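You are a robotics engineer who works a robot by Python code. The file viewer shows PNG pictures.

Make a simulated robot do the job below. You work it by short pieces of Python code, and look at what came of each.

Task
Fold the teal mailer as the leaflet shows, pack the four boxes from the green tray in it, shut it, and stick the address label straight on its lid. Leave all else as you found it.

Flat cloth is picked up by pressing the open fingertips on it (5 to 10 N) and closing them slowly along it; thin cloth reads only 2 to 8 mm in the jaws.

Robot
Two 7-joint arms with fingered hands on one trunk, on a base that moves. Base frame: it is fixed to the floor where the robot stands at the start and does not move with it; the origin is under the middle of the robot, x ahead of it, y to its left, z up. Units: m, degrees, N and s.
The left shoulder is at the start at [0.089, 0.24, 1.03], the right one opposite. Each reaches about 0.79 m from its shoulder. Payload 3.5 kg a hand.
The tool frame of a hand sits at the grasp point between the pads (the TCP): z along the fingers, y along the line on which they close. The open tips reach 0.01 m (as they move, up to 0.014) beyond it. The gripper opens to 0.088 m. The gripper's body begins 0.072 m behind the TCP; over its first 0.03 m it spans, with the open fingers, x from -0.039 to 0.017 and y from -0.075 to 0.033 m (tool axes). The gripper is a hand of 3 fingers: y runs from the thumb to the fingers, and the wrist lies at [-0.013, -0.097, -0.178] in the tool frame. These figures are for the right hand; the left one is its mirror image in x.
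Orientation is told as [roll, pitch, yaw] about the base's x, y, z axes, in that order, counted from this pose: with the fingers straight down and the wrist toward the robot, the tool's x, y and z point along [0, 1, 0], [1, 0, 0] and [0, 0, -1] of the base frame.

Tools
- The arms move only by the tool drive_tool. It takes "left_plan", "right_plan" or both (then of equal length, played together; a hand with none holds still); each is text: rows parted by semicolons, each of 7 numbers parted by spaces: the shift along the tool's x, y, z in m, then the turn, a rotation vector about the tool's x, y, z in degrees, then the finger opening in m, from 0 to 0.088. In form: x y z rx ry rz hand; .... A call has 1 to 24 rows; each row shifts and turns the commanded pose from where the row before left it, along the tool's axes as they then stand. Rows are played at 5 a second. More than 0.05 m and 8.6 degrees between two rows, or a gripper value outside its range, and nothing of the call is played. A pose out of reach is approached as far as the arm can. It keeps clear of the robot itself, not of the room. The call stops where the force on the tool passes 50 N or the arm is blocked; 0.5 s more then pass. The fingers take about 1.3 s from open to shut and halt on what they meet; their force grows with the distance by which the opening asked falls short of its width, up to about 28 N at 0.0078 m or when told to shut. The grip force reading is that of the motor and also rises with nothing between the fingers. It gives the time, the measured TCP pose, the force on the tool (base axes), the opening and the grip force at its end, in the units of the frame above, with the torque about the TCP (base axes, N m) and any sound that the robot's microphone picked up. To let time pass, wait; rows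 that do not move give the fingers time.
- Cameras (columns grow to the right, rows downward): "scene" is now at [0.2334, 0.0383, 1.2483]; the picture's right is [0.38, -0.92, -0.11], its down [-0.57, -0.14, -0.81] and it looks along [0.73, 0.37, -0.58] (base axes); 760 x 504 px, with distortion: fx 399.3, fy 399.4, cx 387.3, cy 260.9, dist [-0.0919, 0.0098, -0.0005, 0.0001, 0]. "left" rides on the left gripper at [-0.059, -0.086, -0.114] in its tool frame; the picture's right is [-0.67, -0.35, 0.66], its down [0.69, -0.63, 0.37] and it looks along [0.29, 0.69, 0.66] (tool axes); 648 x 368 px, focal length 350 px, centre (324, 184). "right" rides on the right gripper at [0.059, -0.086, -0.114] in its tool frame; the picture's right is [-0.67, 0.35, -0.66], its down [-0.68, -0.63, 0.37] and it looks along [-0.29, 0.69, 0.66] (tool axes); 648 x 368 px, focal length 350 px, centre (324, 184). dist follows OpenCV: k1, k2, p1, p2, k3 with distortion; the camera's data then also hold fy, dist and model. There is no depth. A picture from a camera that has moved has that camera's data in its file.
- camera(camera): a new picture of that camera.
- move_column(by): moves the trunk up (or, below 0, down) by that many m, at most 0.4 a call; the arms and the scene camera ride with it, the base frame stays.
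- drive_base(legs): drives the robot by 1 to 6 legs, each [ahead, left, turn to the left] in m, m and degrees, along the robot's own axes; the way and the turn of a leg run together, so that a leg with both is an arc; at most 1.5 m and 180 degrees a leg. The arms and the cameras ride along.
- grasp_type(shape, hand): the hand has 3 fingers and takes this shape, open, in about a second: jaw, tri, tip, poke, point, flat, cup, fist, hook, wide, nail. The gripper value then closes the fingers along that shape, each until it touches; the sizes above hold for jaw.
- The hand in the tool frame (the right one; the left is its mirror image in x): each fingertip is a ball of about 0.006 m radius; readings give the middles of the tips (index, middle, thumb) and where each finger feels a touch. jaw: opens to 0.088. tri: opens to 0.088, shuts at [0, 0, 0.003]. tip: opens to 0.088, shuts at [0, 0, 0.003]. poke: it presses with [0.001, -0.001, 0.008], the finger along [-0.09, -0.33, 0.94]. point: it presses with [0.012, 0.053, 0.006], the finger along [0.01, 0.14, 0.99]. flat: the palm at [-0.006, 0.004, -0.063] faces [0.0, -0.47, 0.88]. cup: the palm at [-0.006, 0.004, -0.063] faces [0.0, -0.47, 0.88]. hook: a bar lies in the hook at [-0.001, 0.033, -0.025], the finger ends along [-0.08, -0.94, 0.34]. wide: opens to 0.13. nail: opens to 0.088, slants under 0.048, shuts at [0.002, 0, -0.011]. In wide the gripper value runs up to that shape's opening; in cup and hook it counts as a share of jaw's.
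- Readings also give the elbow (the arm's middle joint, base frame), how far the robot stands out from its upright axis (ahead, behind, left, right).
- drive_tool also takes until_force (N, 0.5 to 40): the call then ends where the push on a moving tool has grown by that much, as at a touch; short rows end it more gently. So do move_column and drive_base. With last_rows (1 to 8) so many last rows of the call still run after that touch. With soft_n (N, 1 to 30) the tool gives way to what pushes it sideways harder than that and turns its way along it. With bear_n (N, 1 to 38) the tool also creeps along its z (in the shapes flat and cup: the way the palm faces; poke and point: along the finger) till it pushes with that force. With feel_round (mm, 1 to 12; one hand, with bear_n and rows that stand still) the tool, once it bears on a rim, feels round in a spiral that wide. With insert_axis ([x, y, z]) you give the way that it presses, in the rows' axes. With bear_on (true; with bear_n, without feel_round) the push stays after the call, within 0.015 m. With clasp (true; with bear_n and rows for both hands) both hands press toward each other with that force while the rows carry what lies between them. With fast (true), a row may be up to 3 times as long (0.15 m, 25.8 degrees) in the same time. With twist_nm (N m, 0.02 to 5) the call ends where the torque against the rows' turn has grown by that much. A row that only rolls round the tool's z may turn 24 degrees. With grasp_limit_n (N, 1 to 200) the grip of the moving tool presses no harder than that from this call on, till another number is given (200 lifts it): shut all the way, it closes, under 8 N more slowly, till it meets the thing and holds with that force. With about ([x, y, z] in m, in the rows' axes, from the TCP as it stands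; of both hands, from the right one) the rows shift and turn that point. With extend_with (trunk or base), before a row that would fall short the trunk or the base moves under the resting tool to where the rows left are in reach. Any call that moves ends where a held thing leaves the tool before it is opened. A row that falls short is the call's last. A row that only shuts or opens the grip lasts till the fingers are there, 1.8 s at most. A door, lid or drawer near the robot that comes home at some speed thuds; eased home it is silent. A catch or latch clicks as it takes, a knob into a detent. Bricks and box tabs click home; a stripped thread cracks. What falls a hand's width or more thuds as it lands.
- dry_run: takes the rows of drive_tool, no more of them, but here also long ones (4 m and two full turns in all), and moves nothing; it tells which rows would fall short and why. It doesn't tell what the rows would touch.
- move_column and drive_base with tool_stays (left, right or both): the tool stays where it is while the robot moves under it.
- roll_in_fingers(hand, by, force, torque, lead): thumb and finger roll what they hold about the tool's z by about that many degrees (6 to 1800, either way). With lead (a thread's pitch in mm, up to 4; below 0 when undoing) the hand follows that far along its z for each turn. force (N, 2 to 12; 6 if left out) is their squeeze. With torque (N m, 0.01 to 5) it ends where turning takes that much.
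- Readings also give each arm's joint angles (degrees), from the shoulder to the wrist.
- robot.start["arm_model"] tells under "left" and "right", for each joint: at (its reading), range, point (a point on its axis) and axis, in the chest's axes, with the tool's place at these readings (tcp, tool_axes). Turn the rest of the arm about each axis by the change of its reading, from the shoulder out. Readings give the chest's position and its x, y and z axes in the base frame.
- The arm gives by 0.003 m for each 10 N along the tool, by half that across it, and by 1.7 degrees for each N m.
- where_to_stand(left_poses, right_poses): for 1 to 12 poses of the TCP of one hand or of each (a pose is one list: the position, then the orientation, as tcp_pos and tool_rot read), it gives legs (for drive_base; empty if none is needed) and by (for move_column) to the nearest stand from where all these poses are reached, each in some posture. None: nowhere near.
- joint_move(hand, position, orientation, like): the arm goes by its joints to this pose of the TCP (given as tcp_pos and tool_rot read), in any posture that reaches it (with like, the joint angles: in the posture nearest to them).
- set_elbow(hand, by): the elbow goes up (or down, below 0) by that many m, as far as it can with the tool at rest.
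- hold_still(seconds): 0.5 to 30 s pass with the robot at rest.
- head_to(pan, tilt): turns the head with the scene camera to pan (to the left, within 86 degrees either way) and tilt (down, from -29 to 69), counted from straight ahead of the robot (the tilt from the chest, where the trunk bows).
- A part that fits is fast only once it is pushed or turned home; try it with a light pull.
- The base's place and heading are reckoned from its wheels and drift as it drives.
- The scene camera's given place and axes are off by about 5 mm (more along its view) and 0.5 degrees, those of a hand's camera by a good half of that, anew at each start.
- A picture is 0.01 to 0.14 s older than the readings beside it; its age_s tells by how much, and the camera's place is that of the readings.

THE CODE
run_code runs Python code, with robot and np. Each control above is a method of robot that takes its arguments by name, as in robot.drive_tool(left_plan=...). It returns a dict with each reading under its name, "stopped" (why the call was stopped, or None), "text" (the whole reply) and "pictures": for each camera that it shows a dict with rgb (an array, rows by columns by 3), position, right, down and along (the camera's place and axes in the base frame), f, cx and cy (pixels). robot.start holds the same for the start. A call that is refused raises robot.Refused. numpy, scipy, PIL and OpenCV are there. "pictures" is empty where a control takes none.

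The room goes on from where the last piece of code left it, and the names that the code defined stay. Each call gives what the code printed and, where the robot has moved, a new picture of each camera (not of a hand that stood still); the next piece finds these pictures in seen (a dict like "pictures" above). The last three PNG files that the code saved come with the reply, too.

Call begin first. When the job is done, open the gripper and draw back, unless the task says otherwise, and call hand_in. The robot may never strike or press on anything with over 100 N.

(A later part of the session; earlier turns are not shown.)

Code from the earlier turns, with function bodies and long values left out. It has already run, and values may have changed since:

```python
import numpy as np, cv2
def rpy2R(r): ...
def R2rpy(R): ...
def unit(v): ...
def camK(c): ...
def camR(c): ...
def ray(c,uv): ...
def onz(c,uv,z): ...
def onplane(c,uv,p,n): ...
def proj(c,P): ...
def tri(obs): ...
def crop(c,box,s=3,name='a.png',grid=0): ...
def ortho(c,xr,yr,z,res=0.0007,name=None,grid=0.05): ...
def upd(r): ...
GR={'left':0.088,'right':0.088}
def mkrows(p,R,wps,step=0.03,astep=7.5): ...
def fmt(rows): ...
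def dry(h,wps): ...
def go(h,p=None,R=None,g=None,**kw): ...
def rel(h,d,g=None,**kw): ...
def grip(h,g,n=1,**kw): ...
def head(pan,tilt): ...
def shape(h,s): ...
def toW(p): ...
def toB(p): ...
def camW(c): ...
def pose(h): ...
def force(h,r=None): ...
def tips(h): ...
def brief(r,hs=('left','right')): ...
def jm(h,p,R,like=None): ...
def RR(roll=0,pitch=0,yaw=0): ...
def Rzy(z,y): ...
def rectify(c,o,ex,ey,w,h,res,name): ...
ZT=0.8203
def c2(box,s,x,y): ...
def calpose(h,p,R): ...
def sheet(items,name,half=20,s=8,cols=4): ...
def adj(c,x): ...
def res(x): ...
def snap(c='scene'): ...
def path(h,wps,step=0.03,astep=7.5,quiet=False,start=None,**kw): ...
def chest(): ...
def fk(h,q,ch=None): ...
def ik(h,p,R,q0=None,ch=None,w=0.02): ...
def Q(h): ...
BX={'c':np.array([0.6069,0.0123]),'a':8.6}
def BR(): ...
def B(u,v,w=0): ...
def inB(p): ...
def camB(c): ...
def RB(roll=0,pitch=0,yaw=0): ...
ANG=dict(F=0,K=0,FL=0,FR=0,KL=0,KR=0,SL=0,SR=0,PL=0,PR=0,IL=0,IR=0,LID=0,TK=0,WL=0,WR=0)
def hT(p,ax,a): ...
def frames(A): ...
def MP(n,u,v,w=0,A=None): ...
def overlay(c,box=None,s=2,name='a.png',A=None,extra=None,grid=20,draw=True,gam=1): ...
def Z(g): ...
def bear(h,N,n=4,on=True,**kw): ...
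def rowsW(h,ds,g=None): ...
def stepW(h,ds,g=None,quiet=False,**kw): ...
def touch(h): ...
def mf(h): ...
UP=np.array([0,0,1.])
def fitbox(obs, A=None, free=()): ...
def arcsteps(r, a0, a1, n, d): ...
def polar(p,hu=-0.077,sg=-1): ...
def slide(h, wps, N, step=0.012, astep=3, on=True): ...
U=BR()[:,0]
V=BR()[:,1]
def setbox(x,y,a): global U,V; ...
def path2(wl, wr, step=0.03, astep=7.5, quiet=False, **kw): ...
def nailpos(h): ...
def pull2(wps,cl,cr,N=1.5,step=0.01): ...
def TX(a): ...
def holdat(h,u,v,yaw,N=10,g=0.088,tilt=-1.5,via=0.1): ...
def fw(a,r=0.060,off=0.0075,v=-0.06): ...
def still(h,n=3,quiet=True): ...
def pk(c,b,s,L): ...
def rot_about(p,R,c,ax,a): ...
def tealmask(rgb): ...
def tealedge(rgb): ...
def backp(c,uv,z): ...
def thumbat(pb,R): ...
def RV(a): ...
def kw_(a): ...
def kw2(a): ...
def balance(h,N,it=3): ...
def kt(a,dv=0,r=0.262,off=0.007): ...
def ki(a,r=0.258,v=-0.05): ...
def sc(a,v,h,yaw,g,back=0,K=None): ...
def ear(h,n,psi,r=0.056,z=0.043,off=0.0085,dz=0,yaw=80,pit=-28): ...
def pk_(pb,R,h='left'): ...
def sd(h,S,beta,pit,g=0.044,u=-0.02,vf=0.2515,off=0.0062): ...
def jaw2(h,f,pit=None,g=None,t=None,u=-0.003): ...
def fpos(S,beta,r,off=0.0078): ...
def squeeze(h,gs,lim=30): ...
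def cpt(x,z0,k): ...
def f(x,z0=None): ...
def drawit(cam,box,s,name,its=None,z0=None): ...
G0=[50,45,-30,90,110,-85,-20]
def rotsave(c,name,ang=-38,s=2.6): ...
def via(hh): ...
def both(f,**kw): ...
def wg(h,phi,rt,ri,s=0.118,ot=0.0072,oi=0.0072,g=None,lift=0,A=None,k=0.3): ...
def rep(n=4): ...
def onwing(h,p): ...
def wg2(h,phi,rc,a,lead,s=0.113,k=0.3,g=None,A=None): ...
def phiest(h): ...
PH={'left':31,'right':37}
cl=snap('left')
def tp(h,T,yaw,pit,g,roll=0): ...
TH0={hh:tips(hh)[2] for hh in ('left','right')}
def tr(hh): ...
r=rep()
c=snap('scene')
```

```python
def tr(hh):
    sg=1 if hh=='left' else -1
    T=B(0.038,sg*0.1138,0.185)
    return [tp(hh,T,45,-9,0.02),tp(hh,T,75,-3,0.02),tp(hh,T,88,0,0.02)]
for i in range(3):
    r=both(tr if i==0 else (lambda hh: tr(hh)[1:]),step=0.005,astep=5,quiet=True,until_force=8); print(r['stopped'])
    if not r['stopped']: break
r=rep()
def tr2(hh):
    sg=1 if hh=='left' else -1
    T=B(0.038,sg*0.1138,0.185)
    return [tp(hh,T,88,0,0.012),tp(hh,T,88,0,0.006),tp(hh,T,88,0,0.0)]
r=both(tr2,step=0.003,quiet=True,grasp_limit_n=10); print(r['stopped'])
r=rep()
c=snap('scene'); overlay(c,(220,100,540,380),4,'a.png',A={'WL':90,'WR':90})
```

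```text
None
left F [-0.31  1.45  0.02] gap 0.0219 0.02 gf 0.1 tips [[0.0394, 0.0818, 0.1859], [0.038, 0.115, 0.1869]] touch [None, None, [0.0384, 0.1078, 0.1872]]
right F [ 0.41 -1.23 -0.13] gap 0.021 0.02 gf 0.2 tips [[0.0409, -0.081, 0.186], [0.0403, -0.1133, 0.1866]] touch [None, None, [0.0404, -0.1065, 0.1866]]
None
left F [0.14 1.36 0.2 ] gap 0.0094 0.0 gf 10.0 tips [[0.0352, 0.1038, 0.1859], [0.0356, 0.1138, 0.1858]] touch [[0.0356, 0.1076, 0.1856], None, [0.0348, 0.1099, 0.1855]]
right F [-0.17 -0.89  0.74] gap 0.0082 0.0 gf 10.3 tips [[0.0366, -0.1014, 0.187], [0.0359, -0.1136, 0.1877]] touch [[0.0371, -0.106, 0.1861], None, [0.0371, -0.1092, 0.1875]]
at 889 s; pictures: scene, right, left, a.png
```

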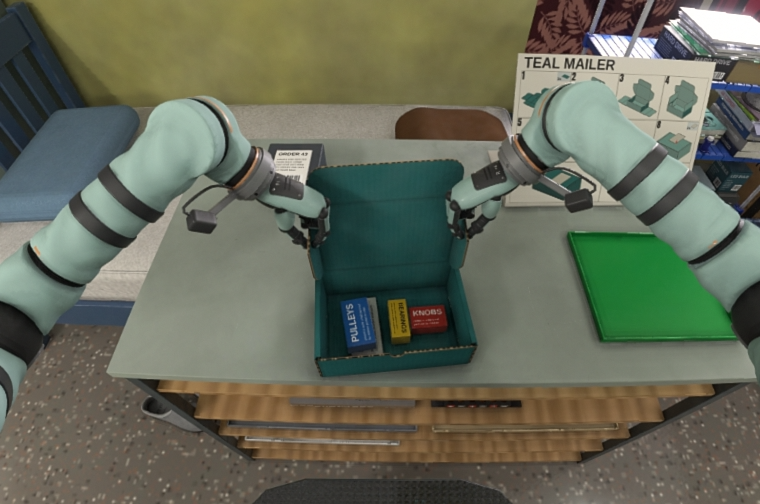

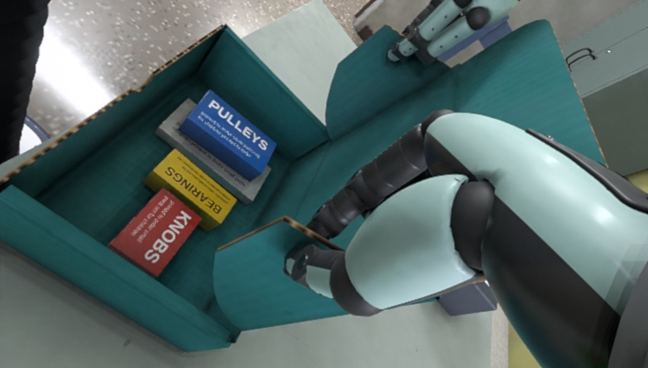

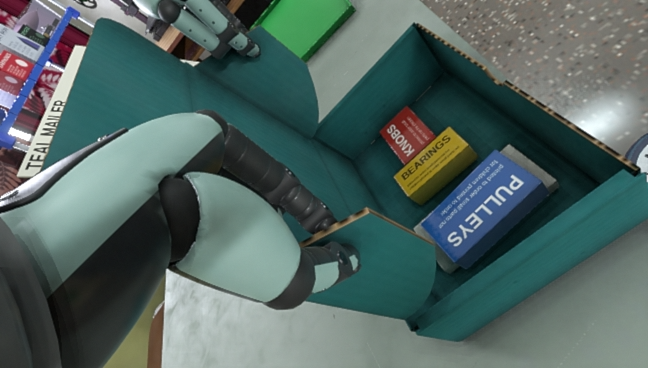

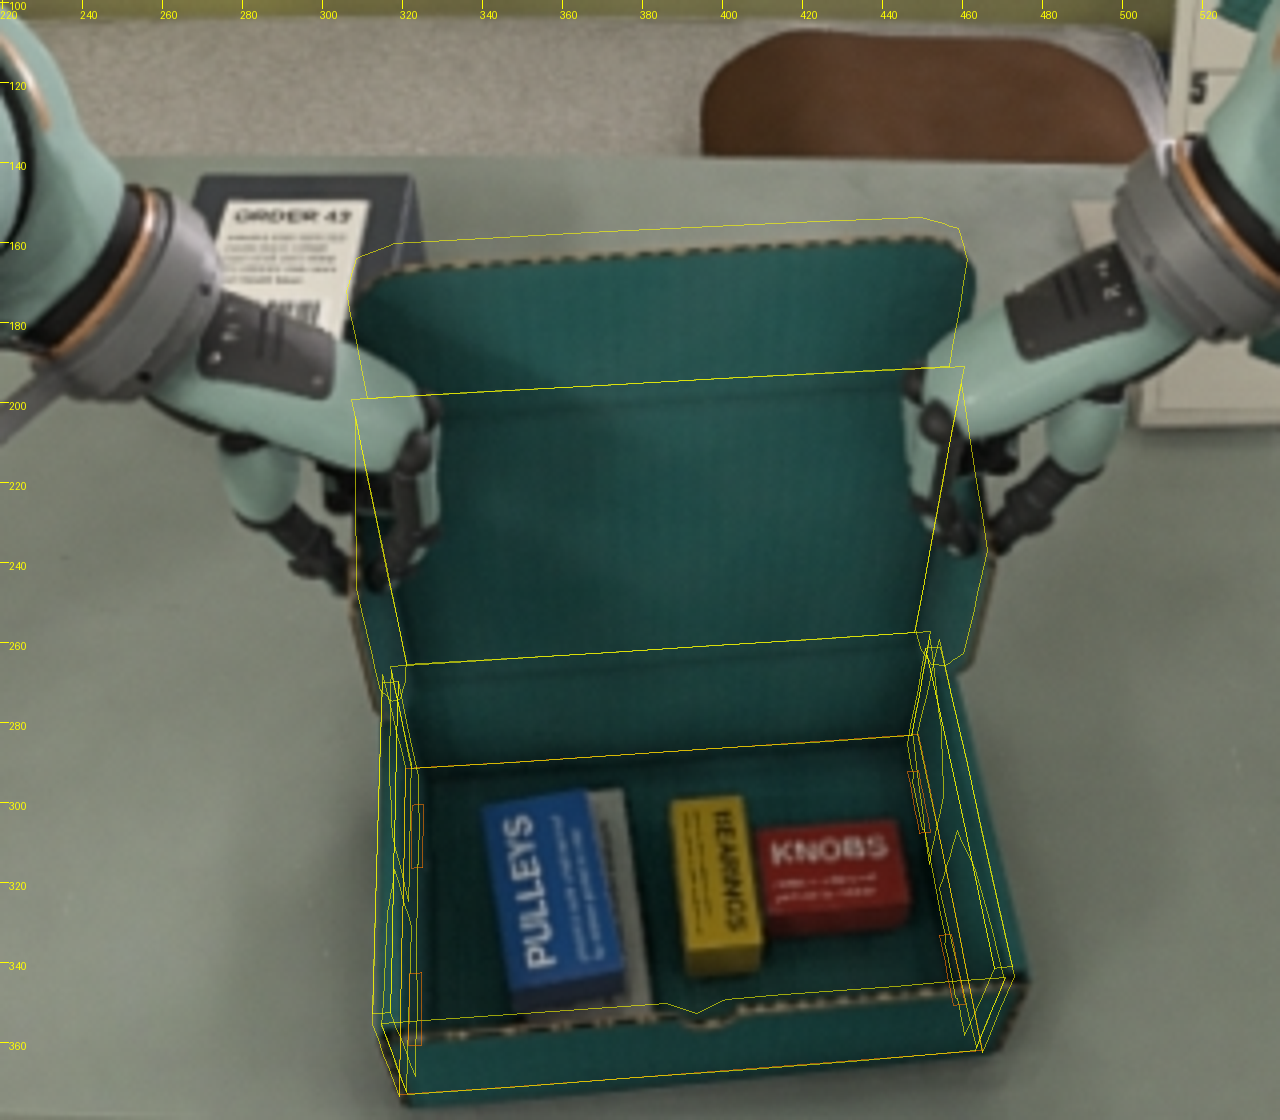

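```python
ANG.update(WL=90,WR=90,LID=4.5); setbox(0.4755,0.082,5.2)
fitbox(pk(c,(220,100),4,[('B',-0.077,0.1175,402,1108),('B',-0.077,-0.1175,1001,1052),('SL',-0.078,0.189,379,1037),('SR',-0.078,-0.189,1028,977),('TK',0.364,0.084,405,268),('TK',0.364,-0.084,925,237)]),free=('LID',))
for hh in ('left','right'): print([onwing(hh,t) for t in tips(hh)[[0,2]]])
PP={hh:pose(hh) for hh in ('left','right')}
def wrot(hh,a):
    sg=1 if hh=='left' else -1
    O=MP('LID',0.149,sg*0.1075); ax=MP('LID',0.299,sg*0.1075)-O; ax/=np.linalg.norm(ax)
    return (*rot_about(*PP[hh],O,ax,sg*a),0)
print([inB(wrot(hh,32)[0]) for hh in PP])
for a in (10,20,32):
    r=both(lambda hh:[wrot(hh,a)],step=0.004,astep=4,quiet=True,until_force=8); print(a,r['stopped']); r=rep()
c=snap('scene'); overlay(c,(220,100,540,380),4,'a.png',A={'WL':122,'WR':122})
for a in (20,10,0):
    r=both(lambda hh:[wrot(hh,a)],step=0.004,astep=4,quiet=True); print(a,r['stopped']); r=rep()
```

```text
box {'c': array([0.4755, 0.0805]), 'a': np.float64(5.815504490532424)} {'LID': 4.4} res [ 1.9 -0.3 -2.1  0.2  1.1  0.1 -0.6  0.6 -1.6 -0.1  1.3 -0.4]
[array([0.1133, 0.0412, 0.0015]), array([ 0.1133,  0.0406, -0.0084])]
[array([0.1145, 0.0429, 0.0082]), array([ 0.1151,  0.0439, -0.004 ])]
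[array([0.046 , 0.0884, 0.1869]), array([ 0.047 , -0.0834,  0.1886])]
10 None
left F [0.2  1.71 0.19] gap 0.0094 0 gf 9.5 tips [[0.0442, 0.0988, 0.1878], [0.0427, 0.1104, 0.1873]] touch [[0.0441, 0.1025, 0.1886], None, [0.0425, 0.1054, 0.1875]]
right F [-0.41 -1.73  1.88] gap 0.0075 0 gf 9.7 tips [[0.0402, -0.0948, 0.1877], [0.039, -0.1049, 0.1883]] touch [[0.0393, -0.0981, 0.1871], None, [0.0405, -0.1008, 0.1884]]
20 None
left F [0.3  2.24 3.03] gap 0.0075 0 gf 9.9 tips [[0.0432, 0.0904, 0.1862], [0.0402, 0.1012, 0.1864]] touch [[0.0417, 0.0943, 0.1861], None, [0.0419, 0.0969, 0.187]]
right F [-2.61 -1.16  3.43] gap 0.0076 0 gf 10.0 tips [[0.0424, -0.0857, 0.185], [0.038, -0.0944, 0.1852]] touch [[0.0408, -0.088, 0.1846], None, [0.0392, -0.0911, 0.1855]]
32 None
left F [0.11 2.41 4.31] gap 0.0083 0 gf 10.1 tips [[0.0481, 0.085, 0.1841], [0.0428, 0.0946, 0.1838]] touch [[0.0454, 0.0885, 0.1848], None, [0.0429, 0.0902, 0.184]]
right F [-0.7  -1.7  -0.24] gap 0.008 0 gf 9.9 tips [[0.0469, -0.081, 0.1873], [0.0428, -0.0911, 0.1877]] touch [[0.0461, -0.0844, 0.1887], None, [0.0446, -0.0881, 0.1866]]
20 None
left F [-0.86  0.37  2.25] gap 0.0085 0 gf 9.6 tips [[0.0434, 0.0917, 0.184], [0.0396, 0.1024, 0.1848]] touch [[0.042, 0.0958, 0.1856], None, [0.0403, 0.0984, 0.1859]]
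right F [ 0.26 -1.85  0.11] gap 0.0081 0 gf 9.7 tips [[0.0408, -0.0836, 0.1868], [0.039, -0.0944, 0.1873]] touch [[0.0387, -0.0867, 0.1877], None, [0.0398, -0.0909, 0.1874]]
10 None
left F [-0.76  0.45  1.69] gap 0.0068 0 gf 10.1 tips [[0.0423, 0.0969, 0.1844], [0.0405, 0.1081, 0.1853]] touch [[0.0411, 0.1015, 0.1849], None, [0.0402, 0.1042, 0.1855]]
right F [-0.04 -0.76  1.29] gap 0.0082 0 gf 9.9 tips [[0.0407, -0.0948, 0.1864], [0.0404, -0.1051, 0.1868]] touch [[0.041, -0.0986, 0.1869], None, [0.0401, -0.1004, 0.1876]]
0 None
left F [0.33 0.16 0.07] gap 0.0073 0 gf 10.0 tips [[0.0389, 0.1049, 0.1852], [0.0388, 0.1168, 0.1862]] touch [[0.0385, 0.1094, 0.1854], None, [0.0388, 0.1119, 0.1861]]
right F [ 0.19 -0.36 -0.29] gap 0.0082 0 gf 10.0 tips [[0.0365, -0.1, 0.1881], [0.038, -0.1102, 0.1885]] touch [[0.036, -0.1028, 0.188], None, [0.0388, -0.1055, 0.1889]]
at 901 s; pictures: scene, a.png
```

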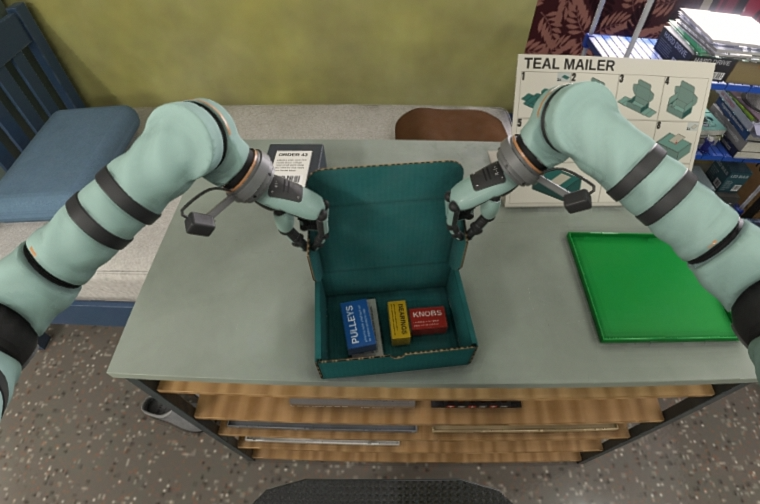

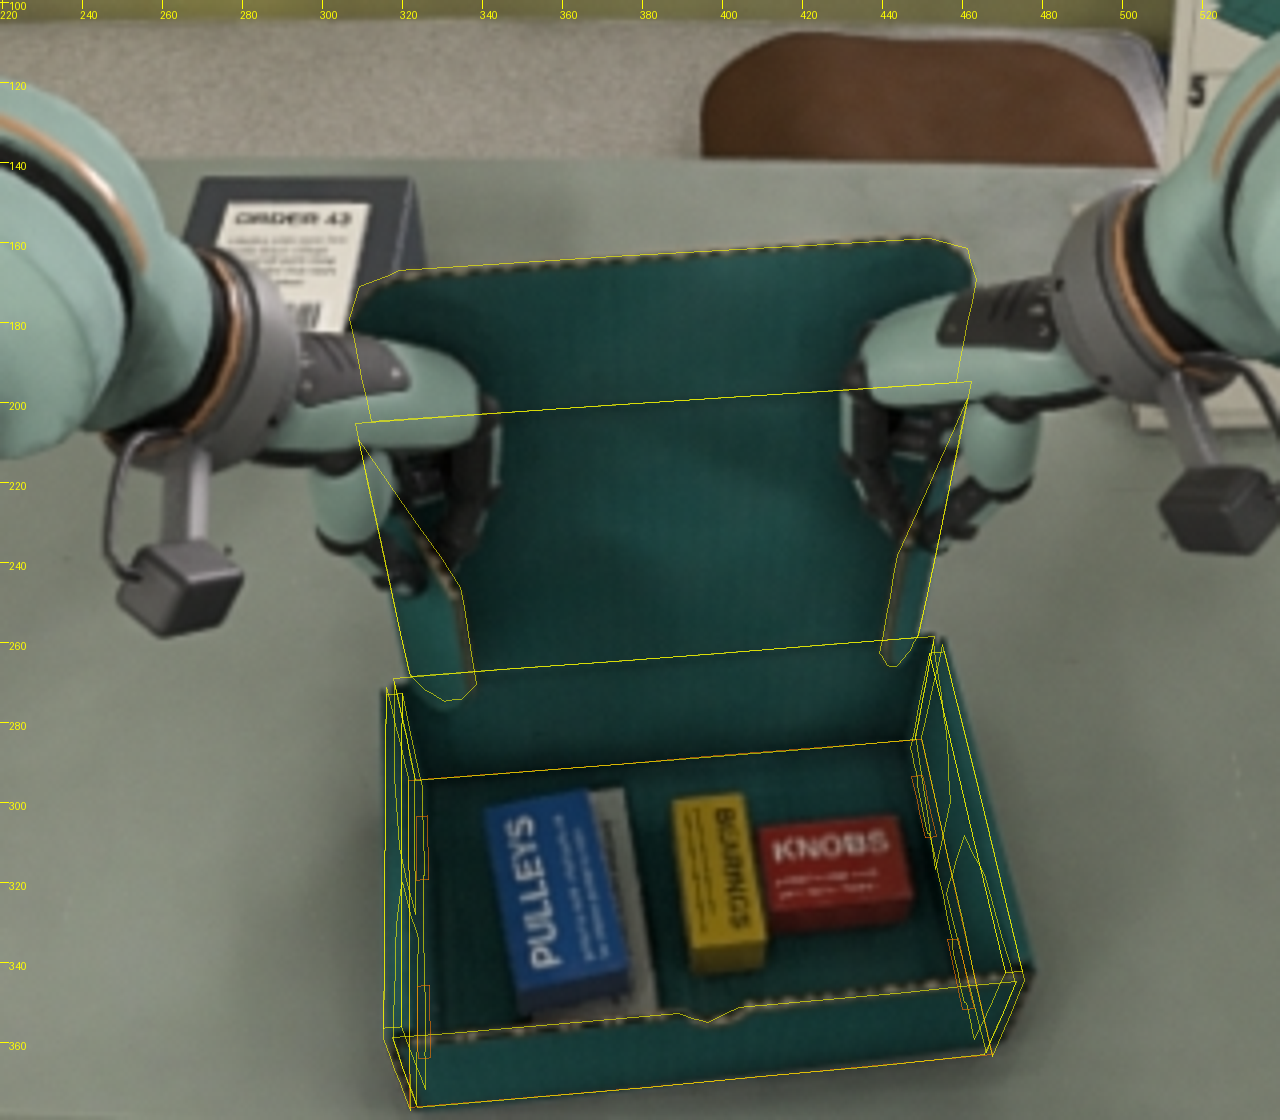

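```python
r=both(lambda hh:[wrot(hh,20),wrot(hh,39)],step=0.004,astep=4,quiet=True,until_force=9); print(r['stopped']); r=rep()
r=both(lambda hh:[wrot(hh,20),wrot(hh,2)],step=0.004,astep=4,quiet=True); print(r['stopped']); r=rep()
r=upd(robot.drive_tool(left_plan=fmt([Z(0.026)]*2),right_plan=fmt([Z(0.026)]*2))); GR['left']=GR['right']=0.026
def away(hh):
    p,R=pose(hh); sg=1 if hh=='left' else -1
    return [(p+UP*0.04,R,0.026),(p+UP*0.05+V*sg*0.10-U*0.03,R,0.026)]
r=both(away,step=0.015,quiet=True)
c=snap('scene'); overlay(c,(220,100,540,380),4,'a.png',A={'LID':2})
cl=snap('left'); cr=snap('right'); overlay(cl,(0,0,648,368),2,'b.png',A={'LID':2})
```

```text
None
left F [0.28 3.52 1.45] gap 0.0077 0 gf 10.2 tips [[0.0491, 0.0791, 0.187], [0.0428, 0.0879, 0.1866]] touch [[0.0468, 0.0817, 0.1865], None, [0.0456, 0.0848, 0.1862]]
right F [-1.28 -1.78  1.97] gap 0.0059 0 gf 9.8 tips [[0.0511, -0.0758, 0.1878], [0.0439, -0.0839, 0.1874]] touch [[0.0497, -0.078, 0.187], None, [0.0471, -0.0802, 0.1878]]
None
left F [-1.38 -0.32  0.75] gap 0.0077 0 gf 9.8 tips [[0.0394, 0.103, 0.1857], [0.0392, 0.1133, 0.1864]] touch [[0.0399, 0.107, 0.1862], None, [0.0396, 0.1097, 0.187]]
right F [0.11 0.34 3.69] gap 0.0058 0 gf 10.3 tips [[0.0387, -0.0986, 0.1868], [0.0377, -0.1091, 0.1865]] touch [[0.0384, -0.1032, 0.1861], None, [0.0389, -0.1056, 0.1865]]
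at 913 s; pictures: scene, right, left, a.png, b.png
```

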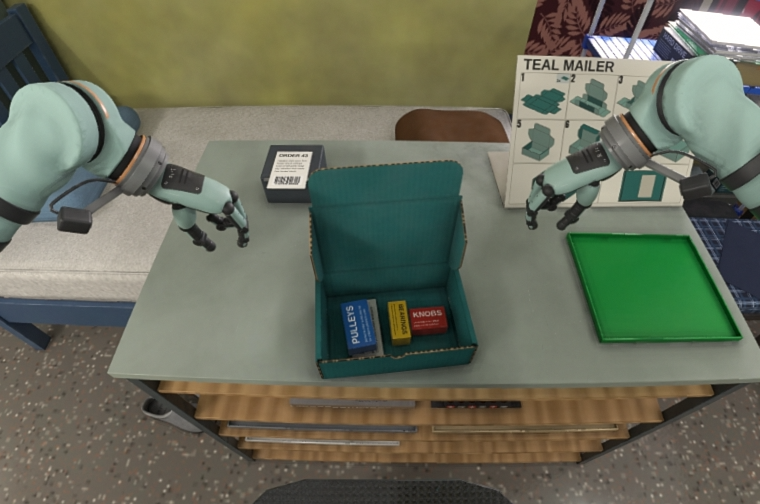

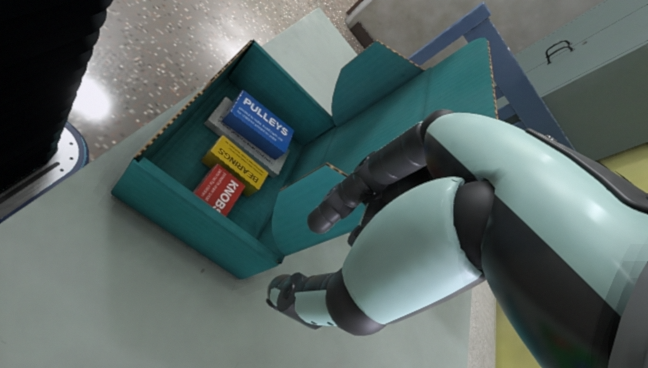

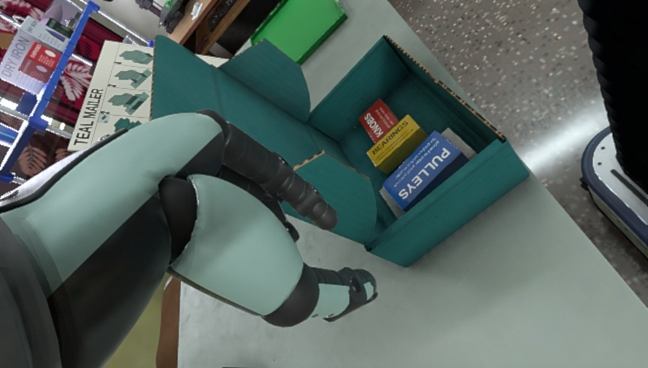

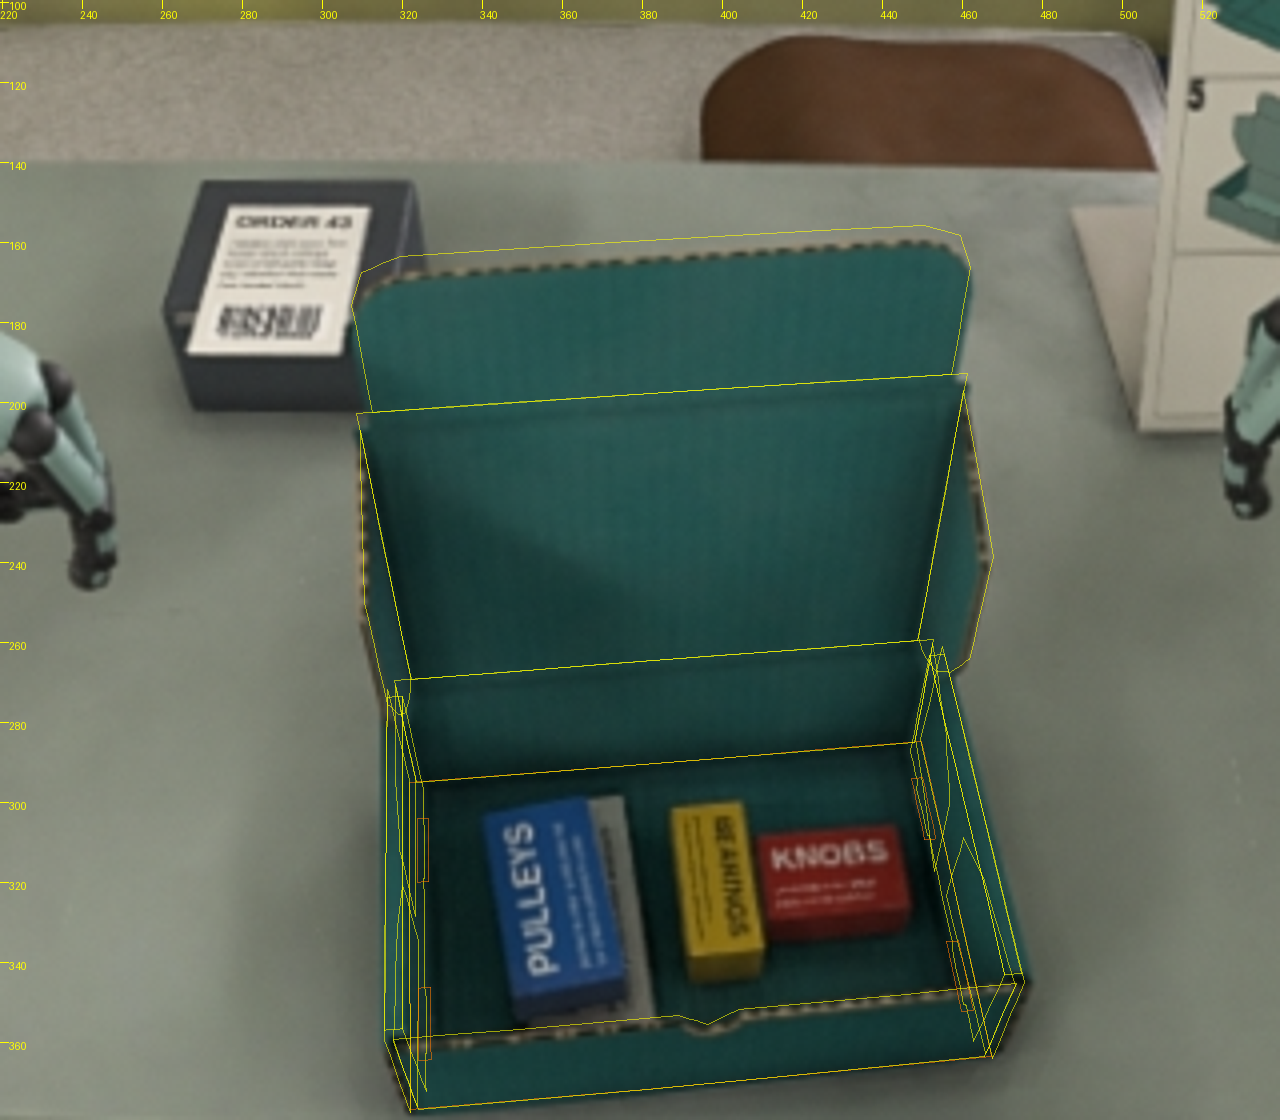

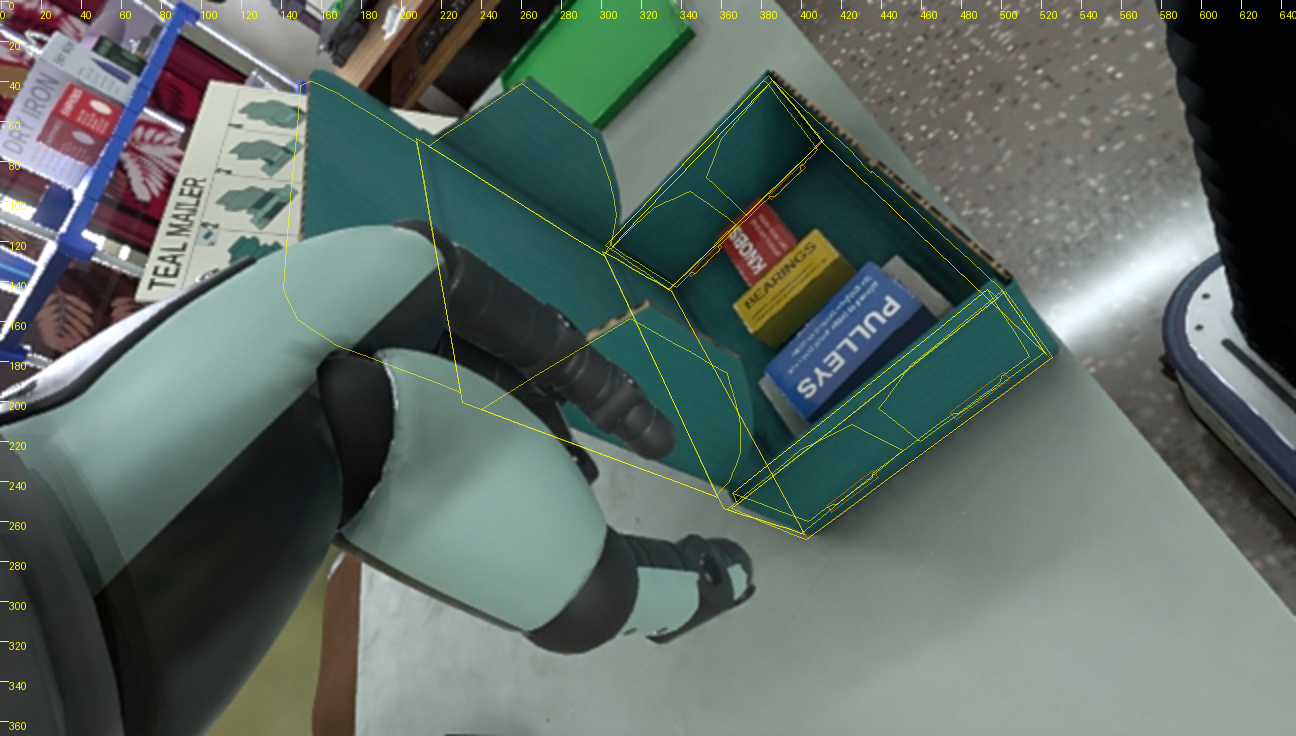

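```python
ANG.update(WL=90,WR=92,LID=4); setbox(0.4745,0.0815,5.8)
shape('left','jaw'); shape('right','jaw')
def sw(hh,z,g,u=-0.035):
    sg=1 if hh=='left' else -1
    return (B(u,sg*0.1145,z),RB(0,0,-sg*90),g)
r=both(lambda hh:[(sw(hh,0.17,0.04)[0]+V*(0.05 if hh=='left' else -0.05),sw(hh,0,0)[1],0.04),sw(hh,0.10,0.036)],quiet=True)
r=both(lambda hh:[sw(hh,0.058,0.036)],step=0.012,until_force=3,quiet=True); print(r['stopped'])
r=upd(robot.drive_tool(left_plan=fmt([Z(0)]*2),right_plan=fmt([Z(0)]*2),grasp_limit_n=10)); GR['left']=GR['right']=0
r=rep(); print(Q('left'),Q('right'))
```

```text
None
left F [ 0.16  0.86 -0.07] gap 0.0076 0 gf 9.8 tips [[-0.0381, 0.106, 0.0561], [-0.035, 0.125, 0.0561]] touch [[-0.0387, 0.1101, 0.0555], [-0.0265, 0.1111, 0.0557], [-0.0345, 0.1208, 0.0569]]
right F [-0.1  -1.41 -0.27] gap 0.0083 0 gf 10.0 tips [[-0.0415, -0.1073, 0.0554], [-0.0354, -0.1247, 0.0562]] touch [[-0.0407, -0.11, 0.0543], [-0.0276, -0.1101, 0.0559], [-0.0364, -0.119, 0.056]]
[ 27.9  39.2 -37.9 107.5  92.1 -81.7 -14.6] [ 33.2  41.6 -39.1  99.  105.1 -85.4 -29.9]
at 922 s; pictures: scene, right, left
```

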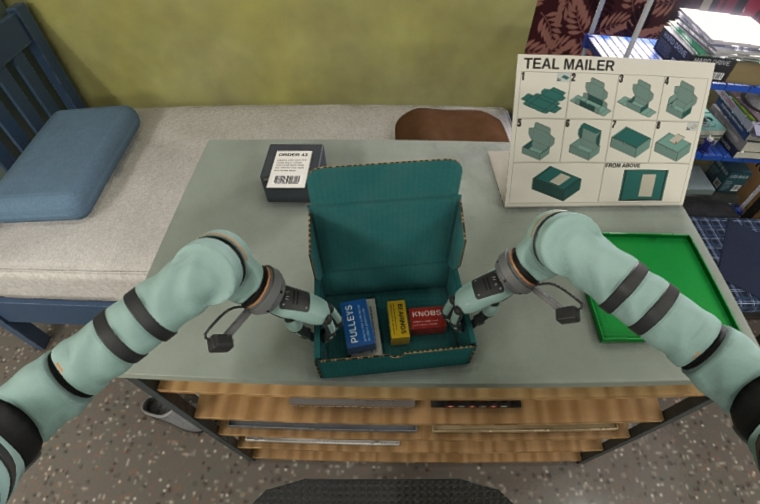

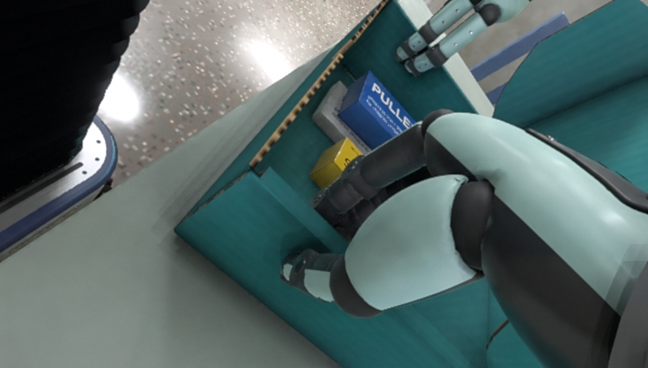

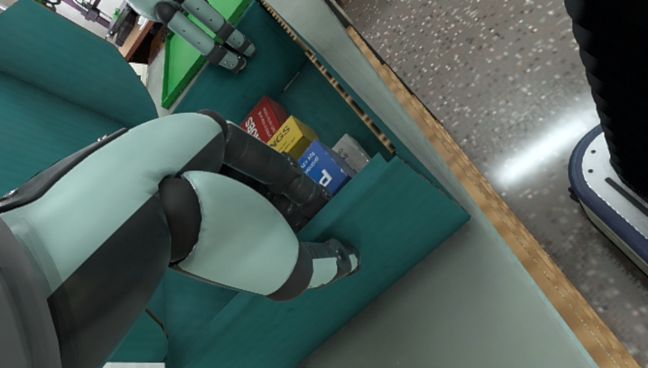

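```python
c0=B(0,0,0); a0=BX['a']; PP={hh:pose(hh) for hh in ('left','right')}
dW=np.array([0.505,0.090,ZT])-c0
def mv(hh):
    out=[]
    for f in (0.33,0.66,1.0):
        p,R=rot_about(*PP[hh],c0,UP,-a0*f); out.append((p+dW*f+UP*0.0003,R,0))
    return out
r=both(mv,step=0.005,astep=2,quiet=True,until_force=12); print(r['stopped'])
setbox(0.505,0.090,0.0)
r=rep()
r=grip('right',0.036,quiet=True)
r=path('right',[(B(-0.035,-0.1145,0.11),RB(0,0,90),0.036),(B(-0.05,-0.2,0.2),RB(0,0,70),0.036)],quiet=True)
r=grip('left',0,grasp_limit_n=20,quiet=True)
r=bear('left',8,n=5)
c=snap('scene'); overlay(c,(220,100,540,380),4,'a.png')
```

```text
None
left F [-0.04  1.72  0.04] gap 0.0074 0 gf 9.3 tips [[-0.0371, 0.1062, 0.0555], [-0.0339, 0.1251, 0.0555]] touch [[-0.0366, 0.1101, 0.055], [-0.0244, 0.1104, 0.0558], [-0.033, 0.1206, 0.0564]]
right F [-0.03 -1.29  0.24] gap 0.0083 0 gf 10.4 tips [[-0.0411, -0.1062, 0.0564], [-0.0352, -0.1236, 0.0572]] touch [[-0.0411, -0.1088, 0.0564], [-0.0267, -0.1089, 0.0559], [-0.0357, -0.1191, 0.0572]]
t=927.0 stop=None
 R p=[ 0.4693 -0.024   0.8799] rot=[-0.1 -0.1 89.8] F=[ 1.1 -0.3  0.7] T=[-0.    0.02  0.  ] gap=0.0349 gf=0.0
  left_mean force: [-0.24, 0.89, 0.07]
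  left_touch: [[-0.005, 0.0087, 0.0035], [0.0093, 0.0075, 0.0027], [-0.0001, -0.0022, 0.002]]
  right_mean force: [0.02, -0.37, -0.53]
  right joints allow a turn about the tool's z of: [130.0, -210.0]
t=929.4 stop=None
 L p=[0.4728 0.2062 0.8799] rot=[  0.2  -0.2 -90.1] F=[-0.5  0.2  0.4] T=[-0.01 -0.01  0.  ] gap=0.0058 gf=19.8
  left_mean force: [-0.04, -0.09, -0.05]
  left_touch: [[-0.004, 0.0074, 0.003], [0.0093, 0.0087, 0.0034], [0.0006, 0.0004, 0.002]]
  right_mean force: [0.11, 0.22, -0.08]
  left joints allow a turn about the tool's z of: [210.0, -130.0]
t=930.5 stop=None
 L p=[0.4727 0.2078 0.8773] rot=[  0.3  -0.4 -90.2] F=[-0.6  0.2  8.5] T=[-0.01  0.    0.06] gap=0.0053 gf=19.4
  left_mean force: [0.39, -0.01, 6.53]
  left_still pressing with: 8
  left_touch: [[-0.0072, 0.0081, 0.0024], [0.0094, 0.0078, 0.0025], [-0.0008, -0.0018, 0.0026]]
  right_mean force: [0.03, 0.18, -0.07]
  left joints allow a turn about the tool's z of: [210.0, -130.0]
at 931 s; pictures: scene, right, left, a.png
```

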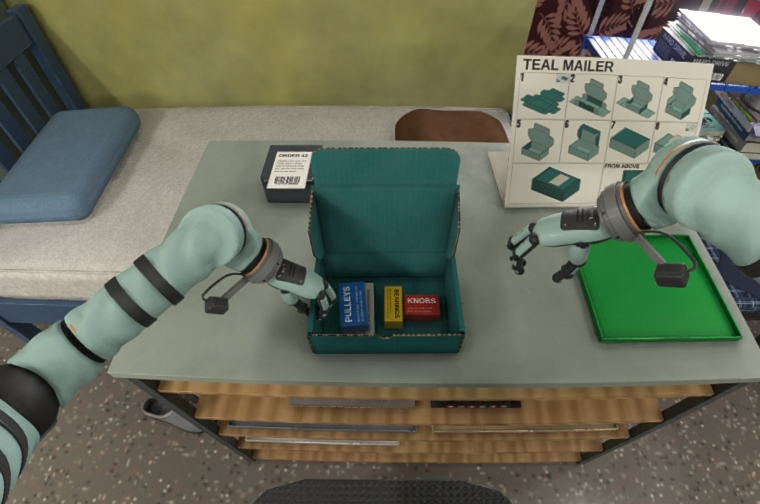

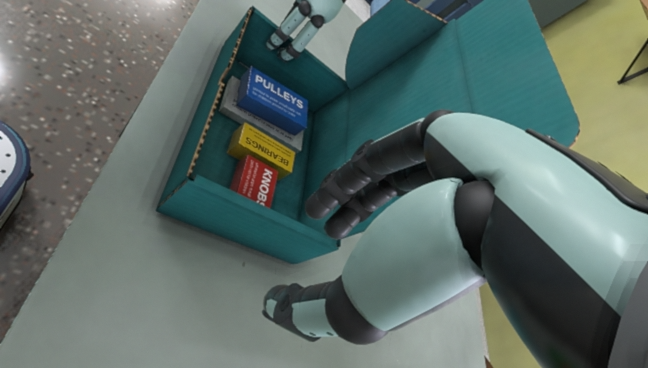

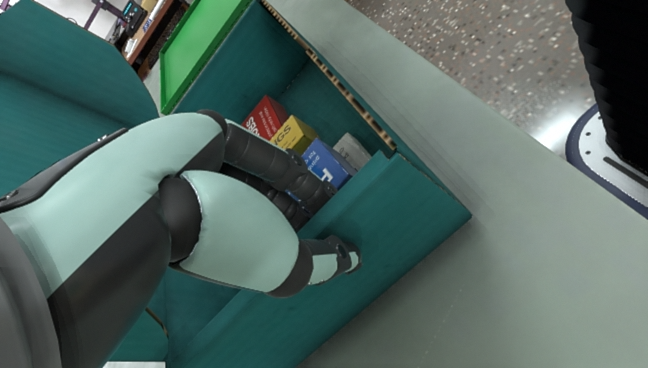

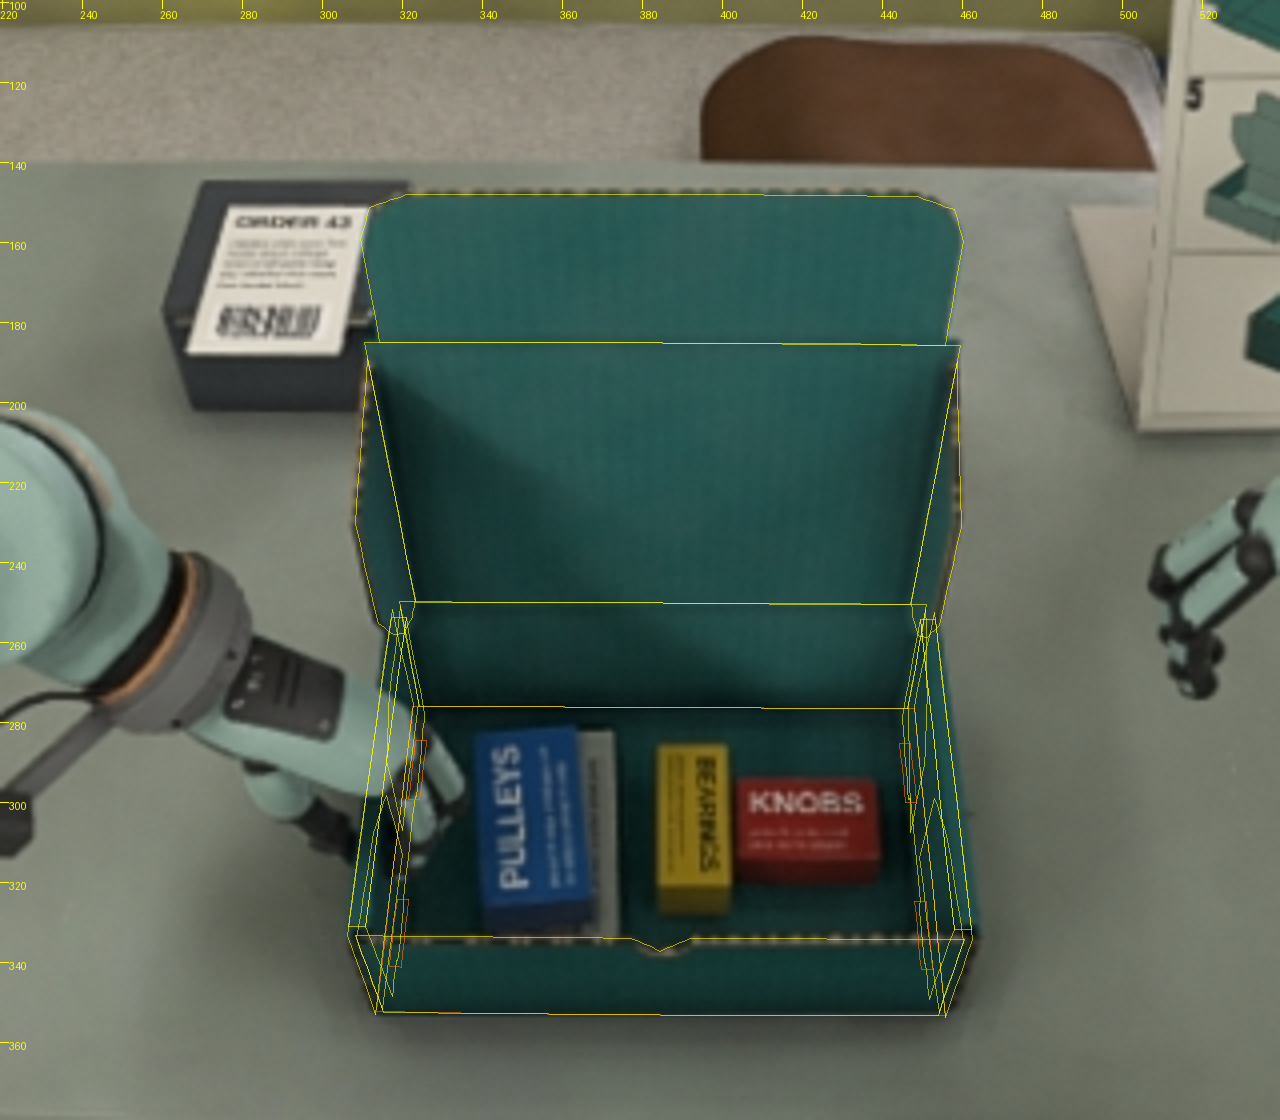

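```python
def tk(tau,lid,pit,g,r=0.047,v=-0.04,yaw=0):
    P=MP('TK',0.299+r,v,0,{'TK':tau,'LID':lid}); R=RB(0,pit,0)@RV([0,yaw,0]) if yaw else RB(0,pit,0)
    return (P-R@np.array([0,0,0.003]),R,g)
h='right'
TKP=[tk(0,4,-8,0.04,r=0.095),tk(0,4,-8,0.04),tk(12,8,-32,0),tk(28,7,-48,0),tk(45,4,-58,0),tk(62,1,-66,0),tk(80,-2,-74,0),tk(100,-4,-80,0)]
q=G0
for w in TKP:
    o=ik(h,w[0],w[1],q); q=o[0]; print(inB(w[0]).round(3),'wrist',inB(w[0]+w[1]@np.array([-0.013,-0.097,-0.178])).round(3),'cam',inB(w[0]+w[1]@np.array([0.059,-0.086,-0.114])).round(3),o)
print(Q(h))
pre=[(B(0.0,-0.15,0.30),RB(0,-8,40),0.04)]
print(dry(h,pre+TKP))
```

```text
[ 0.082 -0.04   0.321] wrist [-0.041 -0.055  0.482] cam [-0.021  0.017  0.42 ] (array([  66.,   23.,  -35.,  101.,   72., -130.,  101.]), 0.0, 0.0, array([ 0.37, -0.19,  1.15]))
[ 0.082 -0.04   0.273] wrist [-0.041 -0.055  0.434] cam [-0.021  0.017  0.372] (array([  61.,   24.,  -39.,  102.,   64., -122.,   98.]), 0.0, 0.0, array([ 0.36, -0.2 ,  1.12]))
[ 0.057 -0.04   0.27 ] wrist [-0.12  -0.055  0.368] cam [-0.077  0.017  0.319] (array([  55.,   30.,  -53.,  118.,   33., -113.,  106.]), 0.0, 0.0, array([ 0.34, -0.23,  1.1 ]))
[ 0.048 -0.04   0.265] wrist [-0.149 -0.055  0.31 ] cam [-0.095  0.017  0.275] (array([  53.,   33.,  -65.,  120.,   10., -109.,  114.]), 0.0, 0.0, array([ 0.33, -0.25,  1.09]))
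[ 0.047 -0.04   0.258] wrist [-0.156 -0.055  0.267] cam [-0.096  0.017  0.243] (array([  53.,   33.,  -72.,  117.,   -4., -108.,  121.]), 0.0, 0.0, array([ 0.33, -0.25,  1.09]))
[ 0.047 -0.04   0.248] wrist [-0.155 -0.055  0.23 ] cam [-0.092  0.017  0.213] (array([  52.,   32.,  -77.,  112.,  -15., -108.,  127.]), 0.0, 0.0, array([ 0.32, -0.25,  1.08]))
[ 0.05  -0.04   0.236] wrist [-0.147 -0.055  0.189] cam [-0.083  0.017  0.182] (array([  51.,   31.,  -81.,  105.,  -25., -109.,  134.]), 0.0, 0.0, array([ 0.32, -0.24,  1.07]))
[ 0.053 -0.04   0.22 ] wrist [-0.138 -0.055  0.154] cam [-0.073  0.017  0.153] (array([  50.,   29.,  -83.,   97.,  -32., -110.,  141.]), 0.0, 0.0, array([ 0.31, -0.23,  1.06]))
[ 33.5  63.6 -26.6 118.6 110.  -81.5   0.9]
every row is in reach
right fingertips at the last pose, as now bent (base frame): [[0.601, 0.141, 1.061], [0.607, 0.127, 1.062], [0.596, 0.131, 1.014]]
at 931 s; pictures: scene
```

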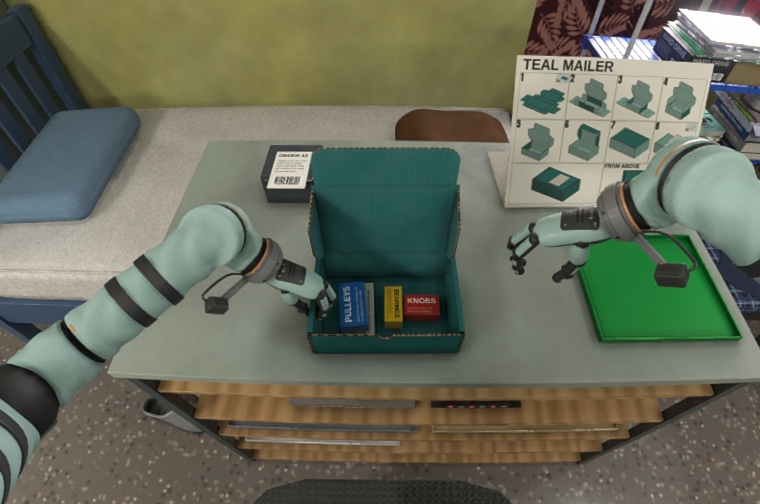

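```python
r=path(h,pre+[(TKP[0][0]-V*0.05-U*0.02+UP*0.005,RB(0,-8,15),0.04),TKP[0]],step=0.02); print(Q(h))
r=path(h,[TKP[1]],step=0.012,until_force=3)
if not r['stopped']:
    r=grip(h,0,grasp_limit_n=28)
r=rep(0)
c=snap('scene'); overlay(c,(220,100,540,380),4,'a.png')
cl=snap('left'); overlay(cl,(0,0,648,368),2,'b.png')
```

```text
t=934.0 stop=None
 R p=[0.5923 0.0505 1.1388] rot=[-1.  -8.4  0.1] F=[ 0.3 -1.3  0.1] T=[-0.01 -0.03 -0.01] gap=0.04 gf=0.0
  left_still pressing with: 8
  left_touch: [[-0.0072, 0.008, 0.003], [0.0092, 0.008, 0.0024], [0.0002, -0.002, 0.0022]]
  right joints allow a turn about the tool's z of: [80.0, -150.0]
[  79.2   35.5  -54.3  101.1   79.3 -115.5  108.8]
t=937.0 stop=None
 R p=[0.586  0.0501 1.0928] rot=[ 0.2 -7.8 -0.1] F=[-0.1  0.6 -0.3] T=[ 0.03  0.01 -0.02] gap=0.04 gf=0.0
  left_still pressing with: 8
  left_touch: [[-0.006, 0.0068, 0.0028], [0.0078, 0.0081, 0.0026], [-0.0004, -0.0028, 0.0016]]
  right joints allow a turn about the tool's z of: [40.0, -160.0]
t=939.0 stop=None
 R p=[0.586  0.0502 1.0926] rot=[ 0.2 -7.8 -0.1] F=[-0.7 -0.2 -0.5] T=[-0.02  0.01  0.05] gap=0.0 gf=28.1
  left_mean force: [-1.45, 0.26, 7.62]
  left_still pressing with: 8
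  left_touch: [[-0.0055, 0.0077, 0.0032], [0.008, 0.0078, 0.0024], [-0.0009, -0.0017, 0.0013]]
  right_mean force: [-0.1, -0.08, -0.03]
  right_touch: [[0.0044, 0.0007, 0.0023], [-0.0082, 0.0002, 0.0029], [0.0, -0.0017, 0.0032]]
  right joints allow a turn about the tool's z of: [40.0, -160.0]
left F [-1.26  0.77  7.62] gap 0.0059 0 gf 20.1 tips [[-0.0394, 0.1082, 0.0558], [-0.0343, 0.1246, 0.0564]] touch [[-0.0388, 0.1102, 0.0553], [-0.0253, 0.1103, 0.0562], [-0.0343, 0.1197, 0.0571]]
right F [-0.12 -0.04 -0.03] gap 0.0 0 gf 28.1 tips [[0.0856, -0.0353, 0.2695], [0.076, -0.0402, 0.27]] touch [[0.0819, -0.0354, 0.2701], [0.0817, -0.048, 0.2695], [0.0797, -0.0398, 0.2689]]
at 939 s; pictures: scene, right, a.png, b.png
```

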